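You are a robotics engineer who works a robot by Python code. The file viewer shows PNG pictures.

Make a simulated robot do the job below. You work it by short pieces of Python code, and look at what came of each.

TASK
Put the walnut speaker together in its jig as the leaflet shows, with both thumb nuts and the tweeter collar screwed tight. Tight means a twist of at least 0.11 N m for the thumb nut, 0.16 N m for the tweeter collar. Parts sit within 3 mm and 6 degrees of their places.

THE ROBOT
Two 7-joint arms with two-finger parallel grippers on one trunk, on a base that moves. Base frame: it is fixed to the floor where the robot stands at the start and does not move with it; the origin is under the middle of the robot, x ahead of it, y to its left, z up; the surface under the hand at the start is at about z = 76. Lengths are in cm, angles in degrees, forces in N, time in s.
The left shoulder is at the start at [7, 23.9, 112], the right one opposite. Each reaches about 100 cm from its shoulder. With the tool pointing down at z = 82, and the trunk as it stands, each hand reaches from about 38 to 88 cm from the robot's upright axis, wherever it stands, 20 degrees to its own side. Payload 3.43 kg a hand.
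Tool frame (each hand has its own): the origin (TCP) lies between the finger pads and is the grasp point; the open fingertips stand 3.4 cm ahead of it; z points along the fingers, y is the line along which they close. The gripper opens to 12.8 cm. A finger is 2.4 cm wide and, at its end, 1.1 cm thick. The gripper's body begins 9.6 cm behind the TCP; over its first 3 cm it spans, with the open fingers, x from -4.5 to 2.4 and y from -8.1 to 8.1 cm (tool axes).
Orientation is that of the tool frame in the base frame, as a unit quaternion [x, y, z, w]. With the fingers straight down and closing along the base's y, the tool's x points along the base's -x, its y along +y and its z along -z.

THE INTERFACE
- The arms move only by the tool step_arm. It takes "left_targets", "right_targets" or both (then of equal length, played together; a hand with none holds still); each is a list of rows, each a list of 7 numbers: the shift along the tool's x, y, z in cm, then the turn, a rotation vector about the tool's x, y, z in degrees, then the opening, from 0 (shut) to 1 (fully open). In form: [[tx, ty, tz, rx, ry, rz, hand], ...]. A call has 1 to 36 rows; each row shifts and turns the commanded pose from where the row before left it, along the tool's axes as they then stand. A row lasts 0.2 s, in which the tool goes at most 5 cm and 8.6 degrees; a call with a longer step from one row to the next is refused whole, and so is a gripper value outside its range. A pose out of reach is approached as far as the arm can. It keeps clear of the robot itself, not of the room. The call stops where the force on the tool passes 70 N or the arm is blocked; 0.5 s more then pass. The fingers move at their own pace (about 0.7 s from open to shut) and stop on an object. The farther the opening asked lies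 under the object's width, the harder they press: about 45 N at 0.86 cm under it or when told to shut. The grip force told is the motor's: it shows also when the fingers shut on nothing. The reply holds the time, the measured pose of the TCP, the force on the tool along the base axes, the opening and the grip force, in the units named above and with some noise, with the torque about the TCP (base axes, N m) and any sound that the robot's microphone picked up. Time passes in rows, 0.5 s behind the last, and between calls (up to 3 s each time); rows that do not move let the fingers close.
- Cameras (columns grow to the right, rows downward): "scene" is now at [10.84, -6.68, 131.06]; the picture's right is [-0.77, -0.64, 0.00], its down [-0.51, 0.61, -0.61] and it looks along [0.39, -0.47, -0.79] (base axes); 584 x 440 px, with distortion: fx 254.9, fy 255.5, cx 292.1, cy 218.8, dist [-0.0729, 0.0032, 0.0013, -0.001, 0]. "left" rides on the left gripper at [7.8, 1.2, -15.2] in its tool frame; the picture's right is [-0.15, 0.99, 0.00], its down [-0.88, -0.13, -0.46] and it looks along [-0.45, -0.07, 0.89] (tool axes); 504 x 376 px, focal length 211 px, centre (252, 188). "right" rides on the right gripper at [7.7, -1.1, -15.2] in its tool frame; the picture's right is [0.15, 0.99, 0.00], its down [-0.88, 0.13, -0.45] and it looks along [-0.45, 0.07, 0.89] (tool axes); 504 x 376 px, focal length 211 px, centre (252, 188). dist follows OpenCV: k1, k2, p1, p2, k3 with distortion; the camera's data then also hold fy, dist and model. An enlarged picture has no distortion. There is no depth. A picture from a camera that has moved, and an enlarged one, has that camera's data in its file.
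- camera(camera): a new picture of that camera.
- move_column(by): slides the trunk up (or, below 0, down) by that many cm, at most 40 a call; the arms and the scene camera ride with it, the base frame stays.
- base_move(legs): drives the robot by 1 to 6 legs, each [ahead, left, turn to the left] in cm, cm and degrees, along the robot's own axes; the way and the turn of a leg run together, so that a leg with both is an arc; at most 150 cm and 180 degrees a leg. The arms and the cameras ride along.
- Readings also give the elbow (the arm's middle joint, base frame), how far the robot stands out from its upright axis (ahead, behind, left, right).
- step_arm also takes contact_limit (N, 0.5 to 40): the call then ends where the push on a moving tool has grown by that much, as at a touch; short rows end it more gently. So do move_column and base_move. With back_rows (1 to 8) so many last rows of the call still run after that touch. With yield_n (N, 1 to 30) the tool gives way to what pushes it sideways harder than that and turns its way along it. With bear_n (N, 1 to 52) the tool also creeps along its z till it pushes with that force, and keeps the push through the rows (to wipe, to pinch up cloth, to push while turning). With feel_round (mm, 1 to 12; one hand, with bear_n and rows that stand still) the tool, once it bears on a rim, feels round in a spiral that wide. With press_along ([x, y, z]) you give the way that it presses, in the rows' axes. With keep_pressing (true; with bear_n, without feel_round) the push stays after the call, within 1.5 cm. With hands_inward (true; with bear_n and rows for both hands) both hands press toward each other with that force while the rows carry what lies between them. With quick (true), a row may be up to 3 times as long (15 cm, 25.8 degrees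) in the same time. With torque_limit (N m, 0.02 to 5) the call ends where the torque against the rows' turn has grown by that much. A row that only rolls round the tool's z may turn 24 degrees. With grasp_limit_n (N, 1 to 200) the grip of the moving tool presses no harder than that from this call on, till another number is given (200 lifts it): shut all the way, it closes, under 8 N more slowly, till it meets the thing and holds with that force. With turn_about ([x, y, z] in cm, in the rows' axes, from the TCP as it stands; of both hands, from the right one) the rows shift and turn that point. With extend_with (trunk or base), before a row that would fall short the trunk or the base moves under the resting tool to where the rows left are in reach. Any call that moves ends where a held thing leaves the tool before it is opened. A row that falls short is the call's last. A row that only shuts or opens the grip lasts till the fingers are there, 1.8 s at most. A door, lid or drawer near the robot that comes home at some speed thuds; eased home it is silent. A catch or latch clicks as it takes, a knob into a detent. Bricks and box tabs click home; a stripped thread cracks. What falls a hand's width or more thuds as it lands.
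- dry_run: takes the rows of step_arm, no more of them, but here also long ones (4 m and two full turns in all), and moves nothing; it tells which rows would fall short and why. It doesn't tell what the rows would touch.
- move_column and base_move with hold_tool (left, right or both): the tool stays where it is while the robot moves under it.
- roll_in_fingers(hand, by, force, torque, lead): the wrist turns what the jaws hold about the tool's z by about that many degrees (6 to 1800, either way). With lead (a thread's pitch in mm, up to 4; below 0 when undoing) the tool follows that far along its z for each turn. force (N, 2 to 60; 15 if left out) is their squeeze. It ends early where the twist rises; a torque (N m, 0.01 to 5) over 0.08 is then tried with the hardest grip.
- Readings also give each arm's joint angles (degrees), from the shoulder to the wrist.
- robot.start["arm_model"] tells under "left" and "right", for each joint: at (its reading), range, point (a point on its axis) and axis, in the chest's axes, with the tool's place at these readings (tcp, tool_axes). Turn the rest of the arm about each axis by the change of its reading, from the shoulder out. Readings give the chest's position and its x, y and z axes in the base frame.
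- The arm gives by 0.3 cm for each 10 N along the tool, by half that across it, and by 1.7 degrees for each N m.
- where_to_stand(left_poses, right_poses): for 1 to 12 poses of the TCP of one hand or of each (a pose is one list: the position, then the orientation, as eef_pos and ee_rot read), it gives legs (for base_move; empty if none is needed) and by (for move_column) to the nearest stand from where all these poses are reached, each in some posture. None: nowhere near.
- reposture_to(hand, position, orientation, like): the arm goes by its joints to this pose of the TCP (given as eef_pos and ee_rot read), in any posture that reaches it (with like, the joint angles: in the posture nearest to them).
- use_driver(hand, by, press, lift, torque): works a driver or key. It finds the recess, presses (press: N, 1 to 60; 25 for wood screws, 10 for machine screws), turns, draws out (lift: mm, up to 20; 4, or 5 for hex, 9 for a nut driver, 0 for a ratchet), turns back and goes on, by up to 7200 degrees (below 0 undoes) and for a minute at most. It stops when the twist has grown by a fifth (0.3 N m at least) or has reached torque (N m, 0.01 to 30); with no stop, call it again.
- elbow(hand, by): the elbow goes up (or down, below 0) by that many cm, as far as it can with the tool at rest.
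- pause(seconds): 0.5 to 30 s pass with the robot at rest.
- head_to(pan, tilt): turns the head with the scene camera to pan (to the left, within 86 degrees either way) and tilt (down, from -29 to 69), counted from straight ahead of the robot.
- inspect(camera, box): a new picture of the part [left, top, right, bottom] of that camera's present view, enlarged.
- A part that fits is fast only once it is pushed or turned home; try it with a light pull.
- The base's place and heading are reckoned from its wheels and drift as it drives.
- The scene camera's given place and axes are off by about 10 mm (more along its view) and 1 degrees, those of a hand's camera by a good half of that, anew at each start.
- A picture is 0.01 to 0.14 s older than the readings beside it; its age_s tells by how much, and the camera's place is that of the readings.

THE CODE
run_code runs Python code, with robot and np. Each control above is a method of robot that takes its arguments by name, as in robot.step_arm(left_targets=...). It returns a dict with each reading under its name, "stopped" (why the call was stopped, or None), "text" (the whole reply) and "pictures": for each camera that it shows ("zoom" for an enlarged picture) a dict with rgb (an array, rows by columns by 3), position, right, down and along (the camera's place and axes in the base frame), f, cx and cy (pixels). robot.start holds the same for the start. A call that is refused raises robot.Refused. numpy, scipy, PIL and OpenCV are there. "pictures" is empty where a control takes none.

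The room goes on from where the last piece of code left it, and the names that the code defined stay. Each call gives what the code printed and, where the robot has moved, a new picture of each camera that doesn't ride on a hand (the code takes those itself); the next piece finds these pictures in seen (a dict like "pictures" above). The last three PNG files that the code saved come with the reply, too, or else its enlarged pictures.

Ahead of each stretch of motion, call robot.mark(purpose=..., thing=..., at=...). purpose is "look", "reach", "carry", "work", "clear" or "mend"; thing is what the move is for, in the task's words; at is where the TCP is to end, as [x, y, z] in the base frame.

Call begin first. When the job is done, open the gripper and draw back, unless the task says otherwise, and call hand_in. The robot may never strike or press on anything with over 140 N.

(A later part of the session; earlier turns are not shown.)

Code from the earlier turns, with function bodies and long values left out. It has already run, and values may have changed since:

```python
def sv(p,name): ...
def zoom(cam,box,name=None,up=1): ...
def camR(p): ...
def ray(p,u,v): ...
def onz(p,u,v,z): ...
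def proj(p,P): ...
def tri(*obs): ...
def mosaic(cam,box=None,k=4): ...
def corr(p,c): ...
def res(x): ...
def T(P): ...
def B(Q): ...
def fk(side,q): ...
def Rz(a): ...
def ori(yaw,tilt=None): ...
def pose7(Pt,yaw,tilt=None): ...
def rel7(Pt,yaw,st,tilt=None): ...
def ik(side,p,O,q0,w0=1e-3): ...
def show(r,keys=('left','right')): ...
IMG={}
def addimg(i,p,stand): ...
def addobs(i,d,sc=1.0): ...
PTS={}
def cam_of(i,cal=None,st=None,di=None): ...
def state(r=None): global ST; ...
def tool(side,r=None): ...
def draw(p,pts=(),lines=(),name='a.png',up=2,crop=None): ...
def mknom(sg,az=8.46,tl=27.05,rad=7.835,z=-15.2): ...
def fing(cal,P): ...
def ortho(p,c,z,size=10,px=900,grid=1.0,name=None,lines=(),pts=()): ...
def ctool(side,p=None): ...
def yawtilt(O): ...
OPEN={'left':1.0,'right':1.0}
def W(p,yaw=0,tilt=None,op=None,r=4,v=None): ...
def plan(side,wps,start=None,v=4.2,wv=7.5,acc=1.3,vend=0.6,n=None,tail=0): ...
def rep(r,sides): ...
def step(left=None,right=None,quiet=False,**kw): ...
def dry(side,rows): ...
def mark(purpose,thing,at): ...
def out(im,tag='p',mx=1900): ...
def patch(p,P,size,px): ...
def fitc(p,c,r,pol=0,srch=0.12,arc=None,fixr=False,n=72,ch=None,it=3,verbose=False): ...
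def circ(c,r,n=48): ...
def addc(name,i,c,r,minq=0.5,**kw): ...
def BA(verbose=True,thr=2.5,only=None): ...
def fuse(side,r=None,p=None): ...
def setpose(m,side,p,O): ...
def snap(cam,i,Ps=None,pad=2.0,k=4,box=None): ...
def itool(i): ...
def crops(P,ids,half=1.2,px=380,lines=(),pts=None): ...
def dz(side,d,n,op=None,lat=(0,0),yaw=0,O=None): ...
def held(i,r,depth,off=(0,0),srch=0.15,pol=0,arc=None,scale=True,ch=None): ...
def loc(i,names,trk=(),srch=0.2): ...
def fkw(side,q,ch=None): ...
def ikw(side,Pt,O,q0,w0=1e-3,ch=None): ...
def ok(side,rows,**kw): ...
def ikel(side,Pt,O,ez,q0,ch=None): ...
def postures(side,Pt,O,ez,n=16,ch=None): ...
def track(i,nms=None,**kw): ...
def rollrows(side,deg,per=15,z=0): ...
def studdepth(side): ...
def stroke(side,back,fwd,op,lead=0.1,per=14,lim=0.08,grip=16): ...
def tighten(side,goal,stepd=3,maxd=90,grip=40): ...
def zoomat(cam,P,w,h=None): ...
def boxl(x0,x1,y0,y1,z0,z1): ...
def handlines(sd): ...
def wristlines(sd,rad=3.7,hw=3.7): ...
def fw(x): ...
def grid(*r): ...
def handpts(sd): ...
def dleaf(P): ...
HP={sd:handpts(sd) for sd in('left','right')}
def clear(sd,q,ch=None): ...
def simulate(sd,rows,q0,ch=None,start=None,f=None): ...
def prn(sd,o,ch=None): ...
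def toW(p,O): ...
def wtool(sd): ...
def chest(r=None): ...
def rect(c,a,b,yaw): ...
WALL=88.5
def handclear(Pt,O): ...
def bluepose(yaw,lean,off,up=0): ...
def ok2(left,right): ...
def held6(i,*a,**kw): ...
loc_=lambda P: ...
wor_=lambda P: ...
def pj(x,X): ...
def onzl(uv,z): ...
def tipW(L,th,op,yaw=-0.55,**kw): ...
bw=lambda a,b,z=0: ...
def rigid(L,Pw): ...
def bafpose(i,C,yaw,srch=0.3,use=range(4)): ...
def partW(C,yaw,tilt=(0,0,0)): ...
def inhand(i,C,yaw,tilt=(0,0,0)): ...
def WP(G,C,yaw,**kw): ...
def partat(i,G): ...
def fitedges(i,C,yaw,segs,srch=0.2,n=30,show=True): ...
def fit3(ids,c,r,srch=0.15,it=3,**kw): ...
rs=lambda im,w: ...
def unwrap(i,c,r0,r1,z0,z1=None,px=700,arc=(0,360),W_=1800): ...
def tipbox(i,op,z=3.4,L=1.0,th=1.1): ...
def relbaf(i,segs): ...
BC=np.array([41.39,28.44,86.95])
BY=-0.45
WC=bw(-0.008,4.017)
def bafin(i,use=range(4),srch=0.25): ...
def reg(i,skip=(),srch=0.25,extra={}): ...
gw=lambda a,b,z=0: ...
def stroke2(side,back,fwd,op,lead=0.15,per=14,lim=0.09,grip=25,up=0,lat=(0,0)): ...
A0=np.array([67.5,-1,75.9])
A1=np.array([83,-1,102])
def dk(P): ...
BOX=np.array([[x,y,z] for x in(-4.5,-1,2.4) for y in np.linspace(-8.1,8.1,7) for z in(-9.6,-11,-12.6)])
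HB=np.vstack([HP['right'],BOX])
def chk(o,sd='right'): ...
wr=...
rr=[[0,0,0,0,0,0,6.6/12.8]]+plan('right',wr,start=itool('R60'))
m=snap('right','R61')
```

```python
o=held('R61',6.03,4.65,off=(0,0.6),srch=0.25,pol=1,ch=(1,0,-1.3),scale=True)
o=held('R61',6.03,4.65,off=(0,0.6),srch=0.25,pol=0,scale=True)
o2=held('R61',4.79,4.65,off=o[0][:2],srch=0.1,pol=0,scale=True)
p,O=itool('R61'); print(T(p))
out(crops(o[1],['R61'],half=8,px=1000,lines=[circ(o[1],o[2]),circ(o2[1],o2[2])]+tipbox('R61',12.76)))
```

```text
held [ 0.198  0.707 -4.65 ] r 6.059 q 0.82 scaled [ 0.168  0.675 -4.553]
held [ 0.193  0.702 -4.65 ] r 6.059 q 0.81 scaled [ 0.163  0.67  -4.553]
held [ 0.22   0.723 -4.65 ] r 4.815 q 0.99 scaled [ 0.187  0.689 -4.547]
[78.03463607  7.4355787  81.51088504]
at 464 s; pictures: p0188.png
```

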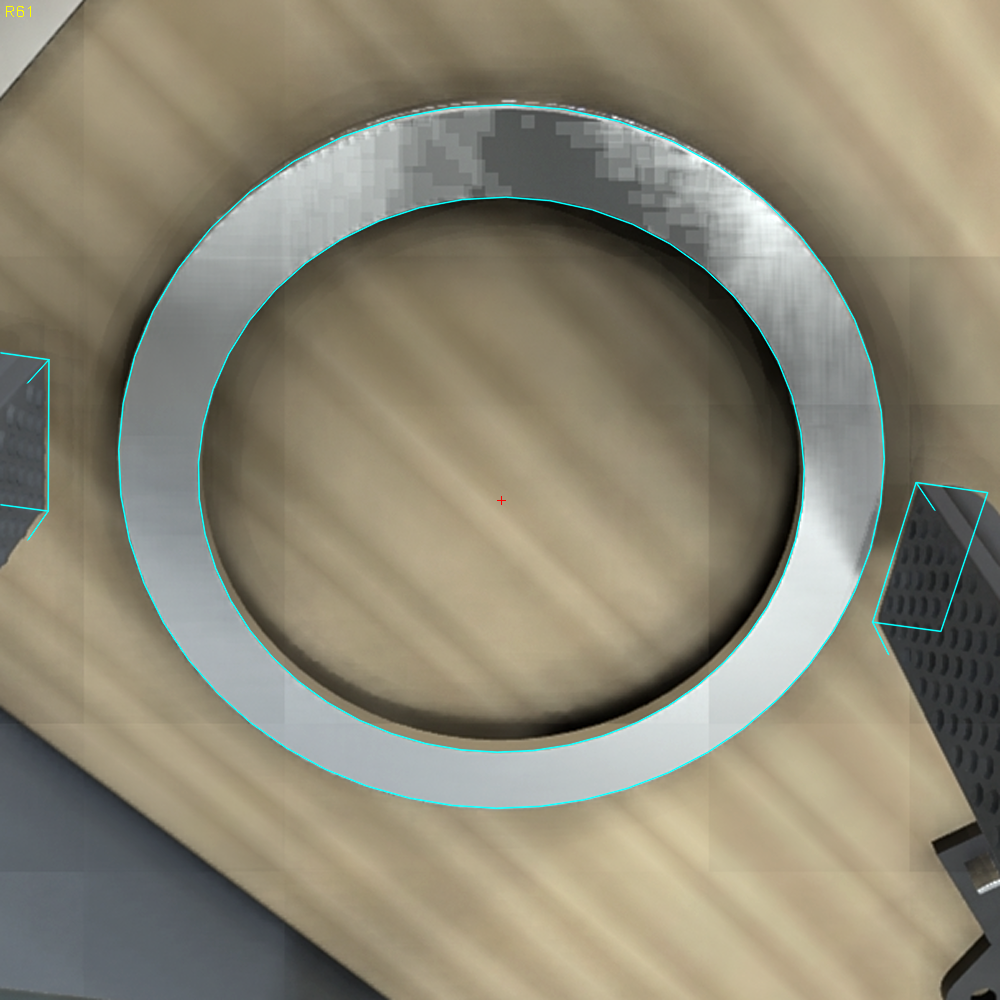

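```python
p,O=itool('R61'); p=T(p)
rr=plan('right',[W(p+[0.19,0.68,-0.7],37.1,r=0.4,v=0.5),W(p+[0.19,0.68,-1.73],37.1,v=0.45)],start=itool('R61'),vend=0.3); print(len(rr))
r=step(right=ok('right',rr),contact_limit=3)
m=snap('right','R62'); o=held('R62',4.8,2.87,srch=0.25,pol=0,scale=True); o=held('R62',6.04,2.87,off=o[0][:2],srch=0.15,pol=0,scale=True); out(m)
```

```text
5
t 464.9 stopped: None ["right joints allow a turn about the tool's z of: [180.0, -170.0]"] chest z 135.83
  right [78.7   8.03 79.75] yaw 36.96 tilt [-0.22 -0.01] eef [78.5   7.98 79.72] F [-0.1  0.6 -0.3] M [-0.03  0.03  0.01] op 12.76 g 0.0 q [63, 15, -88, 49, 73, -69, -2] elb [ 51.  -8. 117.]
held [-0.081 -0.059 -2.87 ] r 4.805 q 0.97 scaled [-0.086 -0.065 -2.852]
held [-0.104 -0.076 -2.87 ] r 6.043 q 0.83 scaled [-0.107 -0.079 -2.861]
at 465 s; pictures: scene, p0189.png
```

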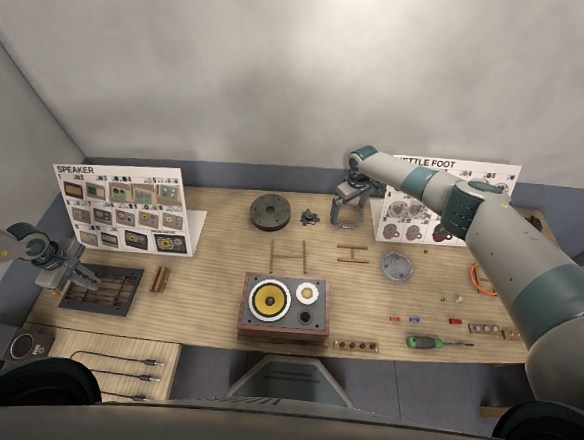

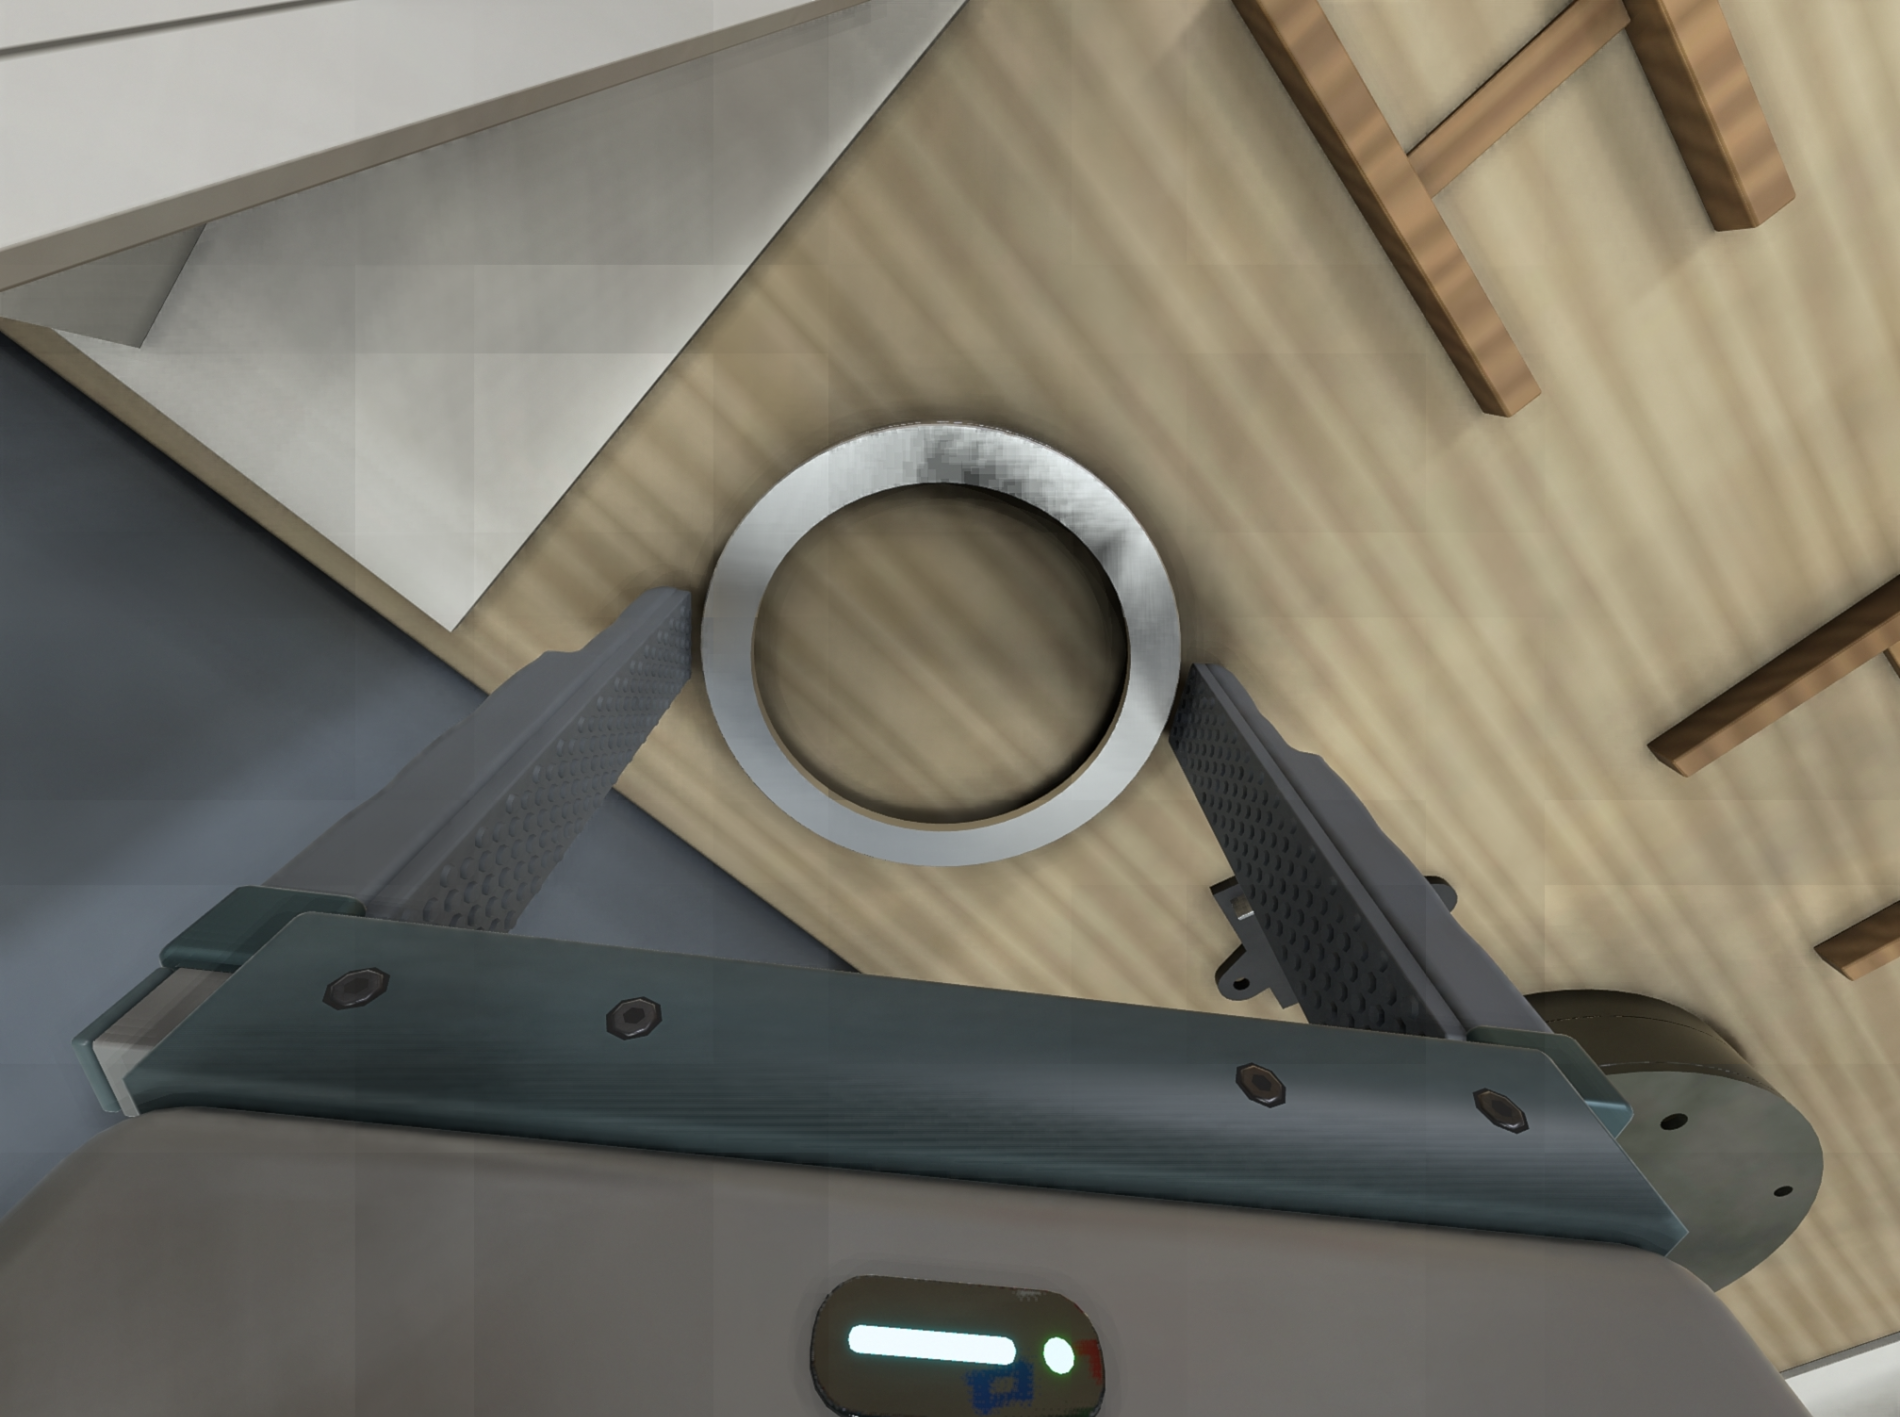

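```python
r=step(right=[[0]*7],grasp_limit_n=35)
m=snap('right','R63'); o=held('R63',4.8,2.87,srch=0.25,pol=0,scale=True)
wr=[W([78.0,8.4,82],37,r=2),W([72,13,87],40,r=6),W([56,24,94],65,r=8),W([42,32,94.2],89.5,r=1.5),W([WC[0],WC[1]+0.1,92.3],89.5)]
rr=plan('right',wr,start=itool('R63')); print(len(rr))
chk(simulate('right',rr,ST['right_joint angles'])); ok('right',rr); out(m,mx=1000)
```

```text
t 465.8 stopped: None ["right joints allow a turn about the tool's z of: [180.0, -170.0]"] chest z 135.83
  right [78.65  8.13 79.66] yaw 36.97 tilt [-0.26 -0.23] eef [78.72  7.96 79.68] F [ 0.7 -0.6  0.5] M [ 0.04 -0.   -0.03] op 12.01 g 30.6 q [63, 15, -88, 50, 72, -68, -1] elb [ 51.  -8. 117.]
held [-0.079 -0.077 -2.87 ] r 4.807 q 0.96 scaled [-0.088 -0.085 -2.843]
15
[77.9  8.6 81.3] [63, 17, -88, 53, 73, -70, 1] 0.0 [ 51.  -8. 117.] leaf 2.8 arm 6.8 wall 2.2
[76.5  9.6 83.2] [64, 19, -89, 60, 72, -72, 5] 0.0 [ 51. -10. 118.] leaf 2.7 arm 8.8 wall 3.5
[74.  11.5 85.3] [65, 21, -89, 70, 71, -75, 11] 0.0 [ 51. -11. 119.] leaf 4.9 arm 12.3 wall 6.0
[71.1 13.6 87.2] [66, 22, -90, 78, 70, -77, 17] 0.0 [ 51. -12. 119.] leaf 8.4 arm 16.0 wall 8.8
[68.  15.8 88.8] [67, 23, -91, 86, 69, -79, 18] 0.0 [ 51. -12. 120.] leaf 12.1 arm 19.4 wall 11.6
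[64.8 18.  90.2] [67, 22, -92, 93, 68, -81, 20] 0.0 [ 51. -12. 120.] leaf 15.9 arm 22.5 wall 14.6
[61.6 20.1 91.5] [68, 22, -92, 99, 68, -83, 22] 0.0 [ 51. -12. 120.] leaf 19.8 arm 25.0 wall 17.7
[58.4 22.3 92.7] [68, 20, -93, 104, 68, -85, 23] 0.0 [ 52. -11. 121.] leaf 23.7 arm 26.9 wall 20.9
[55.  24.4 93.5] [69, 18, -94, 108, 67, -87, 25] 0.0 [ 52.  -9. 121.] leaf 27.7 arm 27.9 wall 24.3
[51.6 26.5 94. ] [68, 15, -95, 112, 66, -88, 25] 0.0 [ 53.  -7. 120.] leaf 31.5 arm 28.1 wall 27.9
[48.  28.6 94.2] [68, 12, -97, 116, 65, -89, 25] 0.0 [ 53.  -5. 120.] leaf 35.2 arm 28.3 wall 31.7
[44.9 30.3 94.2] [68, 9, -98, 118, 65, -90, 25] 0.0 [ 53.  -2. 119.] leaf 38.4 arm 28.8 wall 35.1
[42.5 31.7 94.2] [67, 6, -100, 119, 64, -91, 25] 0.0 [ 53.  -0. 119.] leaf 40.9 arm 29.4 wall 37.8
[41.3 32.5 93.3] [66, 5, -101, 119, 63, -91, 25] 0.0 [ 53.   1. 118.] leaf 41.9 arm 29.6 wall 39.1
[41.  32.8 92.3] [65, 4, -102, 118, 62, -90, 25] 0.0 [ 52.   1. 117.] leaf 42.0 arm 29.6 wall 39.4
at 466 s; pictures: scene, p0190.png
```

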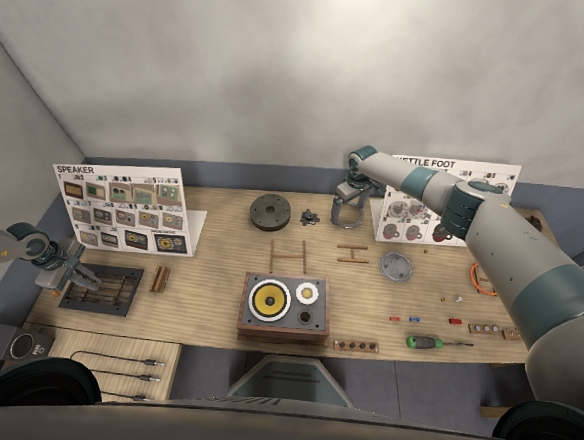

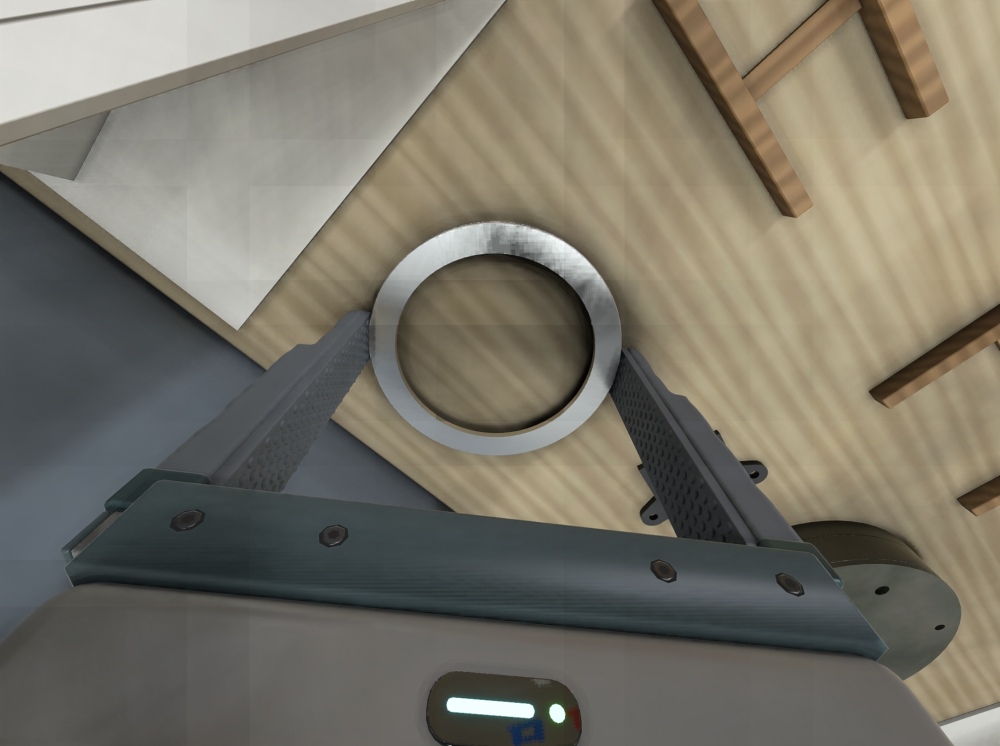

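```python
mark('carry','trim ring',[WC[0],WC[1]+0.1,90.75])
r=step(right=rr)
m=snap('right','R64'); p=reg('R64'); o=held('R64',4.8,2.85,off=(0,-0.12),srch=0.12,pol=0,scale=True); print(p+o[0]-WC); out(m)
```

```text
t 469.2 stopped: None ["right joints allow a turn about the tool's z of: [160.0, -220.0]"] chest z 136.03
  right [41.57 32.56 92.35] yaw 89.13 tilt [0.01 0.01] eef [41.7  32.51 92.26] F [-0.4 -0.1  0. ] M [ 0.03  0.02 -0.02] op 12.01 g 30.8 q [66, 4, -103, 118, 62, -89, 26] elb [ 53.   0. 118.]
R64 ['hFR', 'hBR', 'port'] res px 0.0 d [ 0.   -0.07 -0.08  0.04  0.02 -0.01] tool [41.301 32.482 92.34 ] 89.37 [-0.03  0.01]
held [-0.01  -0.122 -2.85 ] r 4.8 q 0.88 scaled [-0.01  -0.123 -2.848]
[-0.12252617 -0.0981063   2.5416125 ]
at 469 s; pictures: scene, p0191.png
```

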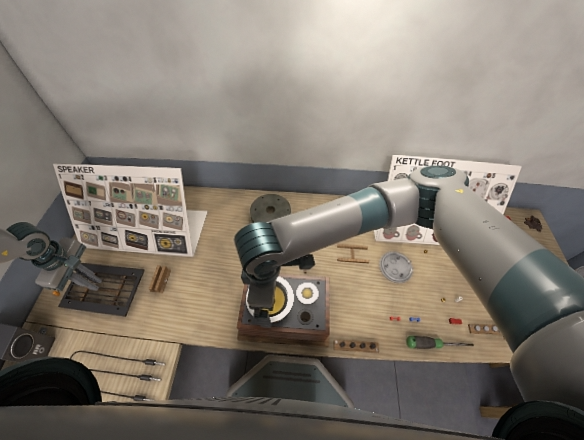

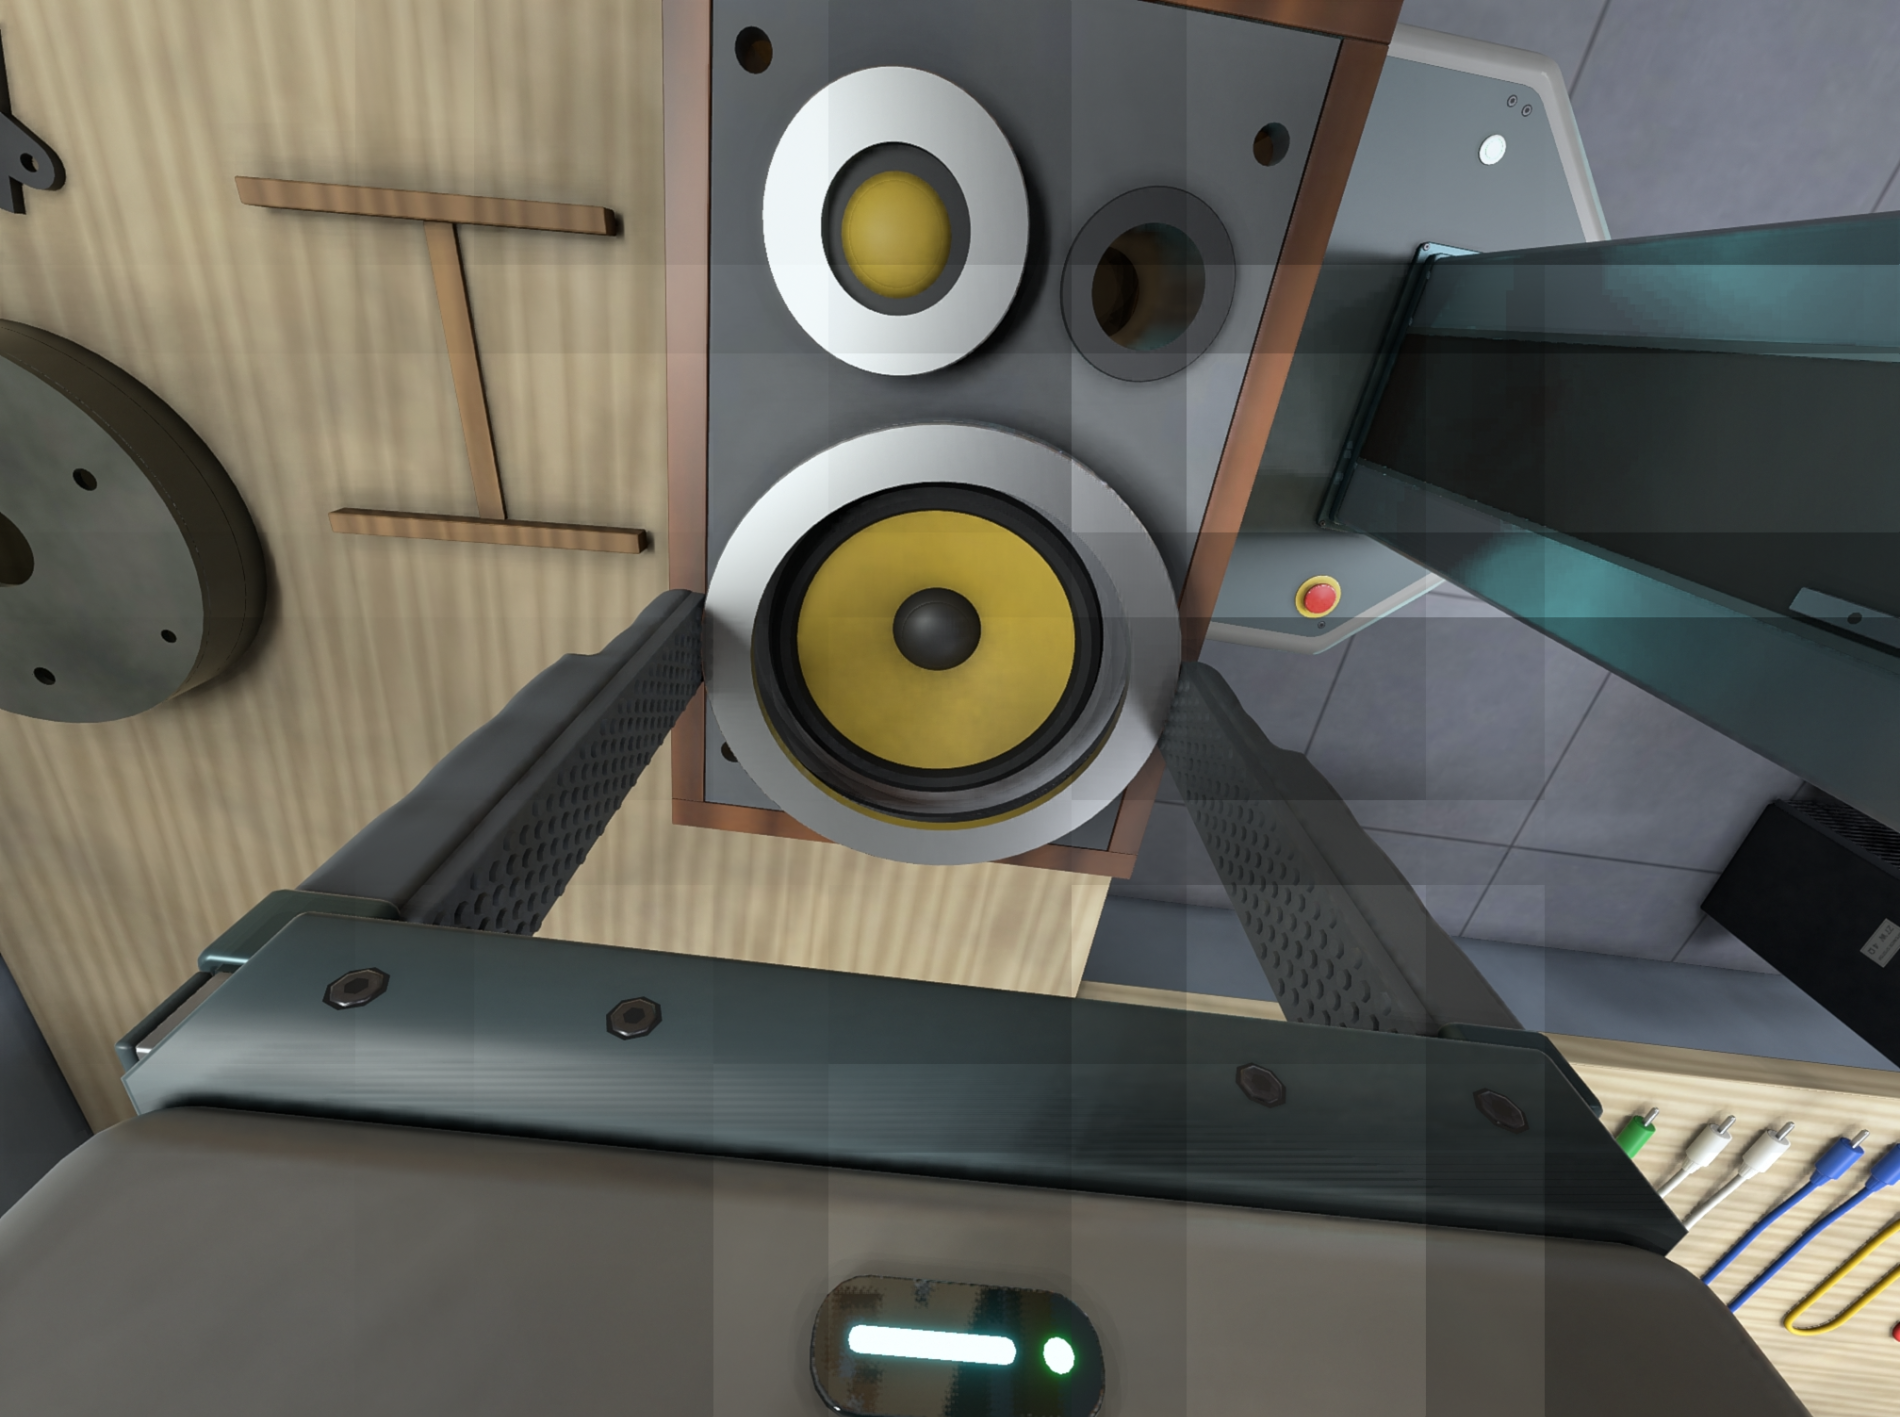

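```python
cc_,rc_=fit3(['R54','R55','R56','R58','L49','L50'],WC+[0.02,0.01,0.9],3.85,srch=0.3,pol=-1,ch=(1,1,-1.5))
cl_=Rz(-BY)@(cc_-BC); print(cl_)
EX={'cone':(tuple(cl_),rc_,dict(pol=-1,ch=(1,1,-1.5)))}
p=reg('R64',extra=EX); o=held('R64',4.8,2.85,off=(0,-0.12),srch=0.12,pol=0,scale=True); d=p+o[0]-WC; print(d)
r=step(right=dz('right',0.78,4,op=0,lat=(-0.75*d[0],-0.75*d[1])),contact_limit=3)
m=snap('right','R65'); p=reg('R65',extra=EX); o=held('R65',4.8,2.85,off=(0,-0.12),srch=0.1,pol=0,scale=True); print(p+o[0]-WC); out(m)
```

```text
c [41.432 32.457 87.654] r 3.806 [('R54', [-0.0, -0.0], np.float64(3.81), 1.0), ('R55', [0.0, -0.0], np.float64(3.81), 1.0), ('R56', [0.0, -0.0], np.float64(3.8), 1.0), ('R58', [-0.0, 0.0], np.float64(3.81), 1.0), ('L49', [-0.0, 0.0], np.float64(3.8), 1.0), ('L50', [0.0, 0.0], np.float64(3.8), 1.0)]
[0.01085487 4.01697563 0.70365523]
R64 ['hFR', 'hBR', 'port', 'cone'] res px 0.0 d [ 0.   -0.07 -0.08  0.03  0.02 -0.01] tool [41.302 32.482 92.342] 89.37 [-0.03  0.01]
held [-0.01  -0.122 -2.85 ] r 4.8 q 0.88 scaled [-0.01  -0.123 -2.849]
[-0.12209912 -0.09807041  2.54320458]
t 470.4 stopped: None ["right joints allow a turn about the tool's z of: [160.0, -220.0]"] chest z 136.03
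  right [41.63 32.56 91.59] yaw 89.17 tilt [0.13 0.03] eef [41.58 32.54 91.56] F [-0.2  0.  -0.3] M [ 0.01  0.01 -0.04] op 12.01 g 30.0 q [66, 4, -103, 117, 62, -88, 25] elb [ 53.   0. 118.]
R65 ['hFR', 'hBR', 'hBL', 'port', 'cone'] res px 0.1 d [-0.11 -0.07 -0.01  0.06 -0.04  0.01] tool [41.397 32.533 91.547] 89.35 [ 0.01 -0.02]
held [-0.01  -0.127 -2.85 ] r 4.8 q 0.88 scaled [-0.01  -0.127 -2.85 ]
[-0.02684613 -0.05110123  1.74688605]
at 470 s; pictures: scene, p0192.png
```

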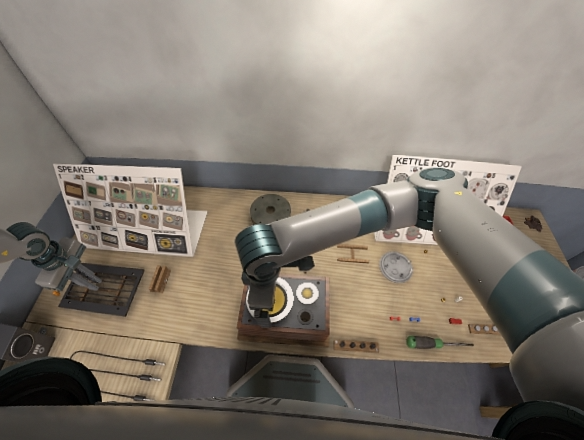

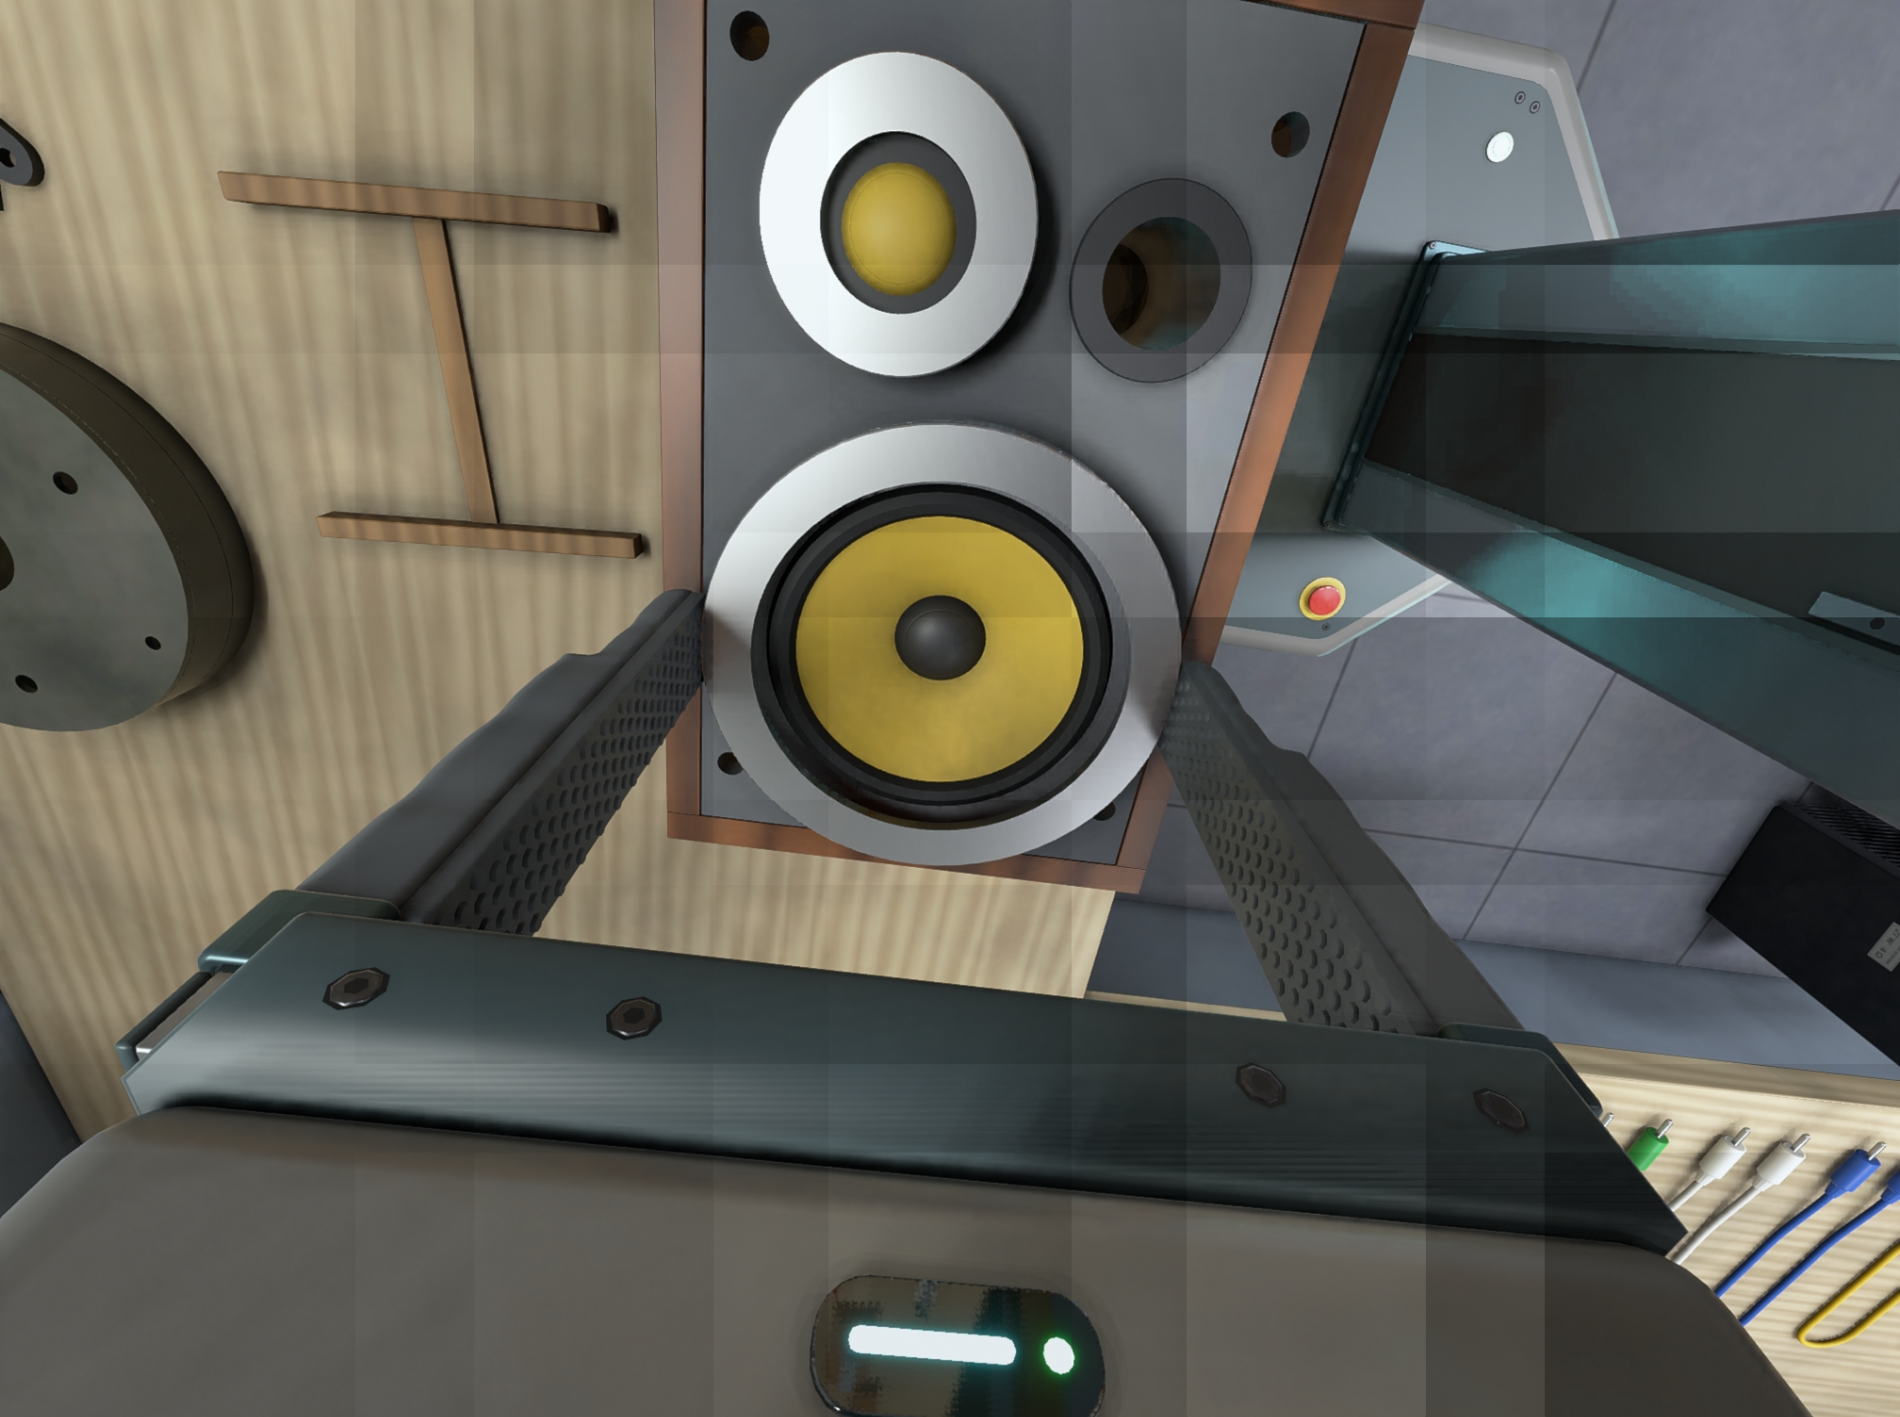

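```python
r=step(right=dz('right',0.1,1,op=0,lat=(0.02,0.045))+dz('right',1.1,9,op=0),contact_limit=7)
m=snap('right','R66'); p=reg('R66',extra=EX); o=held('R66',4.8,2.85,off=(0,-0.12),srch=0.1,pol=0,scale=True); print(p+o[0]-WC); out(m)
```

```text
t 473.0 stopped: stopped in row 10 (right hand): the force on the tool changed by as much as was asked; the commanded pose now lies on the row's line, as far along as the tool got ["right joints allow a turn about the tool's z of: [170.0, -220.0]", 'heard: snap', "stopped in row 10 (right hand): the force on the tool changed by as much as was asked; the commanded pose now lies on the row's line, as far along as the tool got"] chest z 136.02
  right [41.7  32.66 90.83] yaw 89.03 tilt [-0.01 -0.28] eef [41.61 32.58 90.88] F [ 0.1 -1.4 -0.2] M [ 0.05 -0.05 -0.03] op 12.01 g 30.4 q [65, 4, -104, 117, 61, -88, 25] elb [ 53.   0. 117.]
R66 ['hFL', 'hFR', 'hBR', 'hBL', 'port', 'cone'] res px 0.1 d [-0.09 -0.1  -0.05 -0.02 -0.   -0.03] tool [41.411 32.584 90.857] 89.28 [-0.01 -0.27]
held [ 0.009 -0.128 -2.85 ] r 4.8 q 0.93 scaled [ 0.009 -0.129 -2.849]
[ 0.00628025 -0.00183651  1.05871737]
at 473 s; pictures: scene, p0193.png
```

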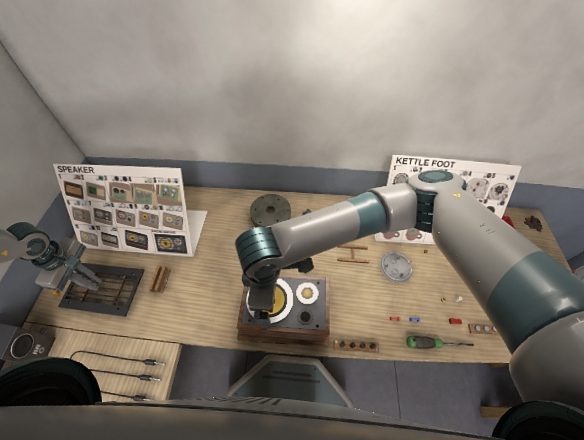

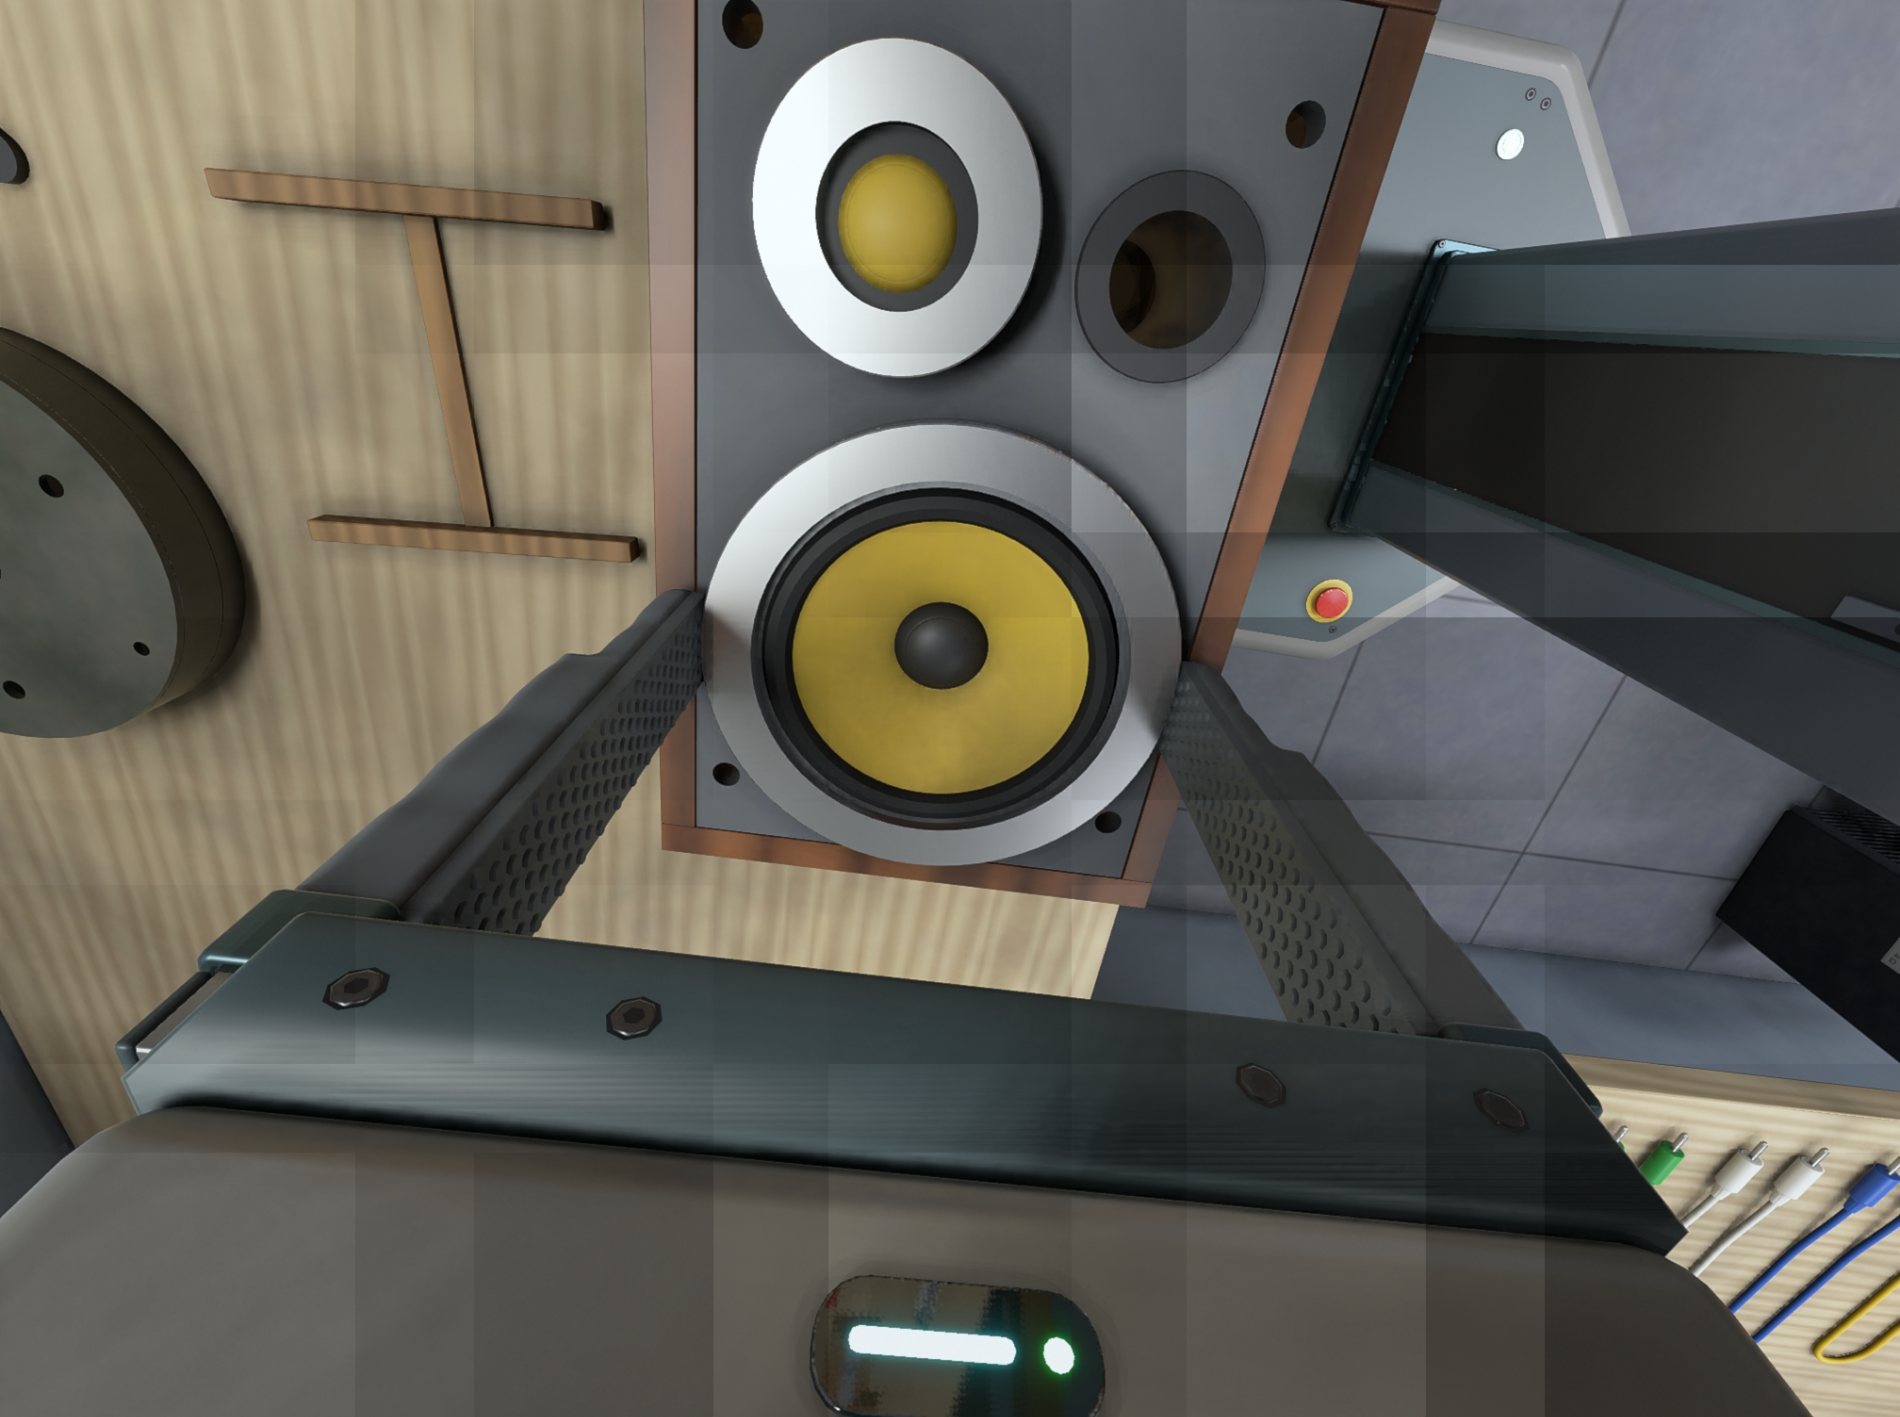

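```python
c0=np.array([33.3,8.3,79]); vis=[]
for i in IMG:
    if i[0]!='R' or int(i[1:])<22: continue
    c=cam_of(i); uv=proj(c,B([c0+[0,4,0],c0-[0,4,0]])); h,w=c['rgb'].shape[:2]
    if ((uv[:,0]>0)&(uv[:,0]<w)&(uv[:,1]>0)&(uv[:,1]<1000)).all(): vis.append((i,T(c['position']).round(0).tolist()))
print(vis)
ids=['R22','R24','R26','R28','R45','R52','R57','R58']
out(np.vstack([crops(c0,ids[:4],half=6,px=470),crops(c0,ids[4:],half=6,px=470)]))
```

```text
[('R22', [34.0, 0.0, 104.0]), ('R23', [34.0, 0.0, 104.0]), ('R24', [33.0, 0.0, 102.0]), ('R25', [33.0, 0.0, 102.0]), ('R26', [29.0, 22.0, 113.0]), ('R27', [29.0, 22.0, 112.0]), ('R28', [29.0, 22.0, 106.0]), ('R29', [29.0, 22.0, 106.0]), ('R30', [29.0, 22.0, 106.0]), ('R31', [29.0, 22.0, 106.0]), ('R32', [29.0, 22.0, 106.0]), ('R33', [29.0, 22.0, 106.0]), ('R34', [29.0, 22.0, 106.0]), ('R38', [33.0, 31.0, 107.0]), ('R39', [33.0, 31.0, 107.0]), ('R40', [33.0, 32.0, 107.0]), ('R41', [33.0, 32.0, 107.0]), ('R42', [33.0, 32.0, 106.0]), ('R45', [35.0, 22.0, 109.0]), ('R46', [35.0, 22.0, 109.0]), ('R47', [35.0, 22.0, 107.0]), ('R48', [35.0, 22.0, 107.0]), ('R49', [35.0, 22.0, 107.0]), ('R50', [35.0, 22.0, 107.0]), ('R51', [48.0, 10.0, 97.0]), ('R52', [48.0, 10.0, 97.0]), ('R53', [48.0, 10.0, 96.0]), ('R57', [38.0, 29.0, 107.0]), ('R58', [36.0, 26.0, 107.0])]
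at 473 s; pictures: p0194.png
```

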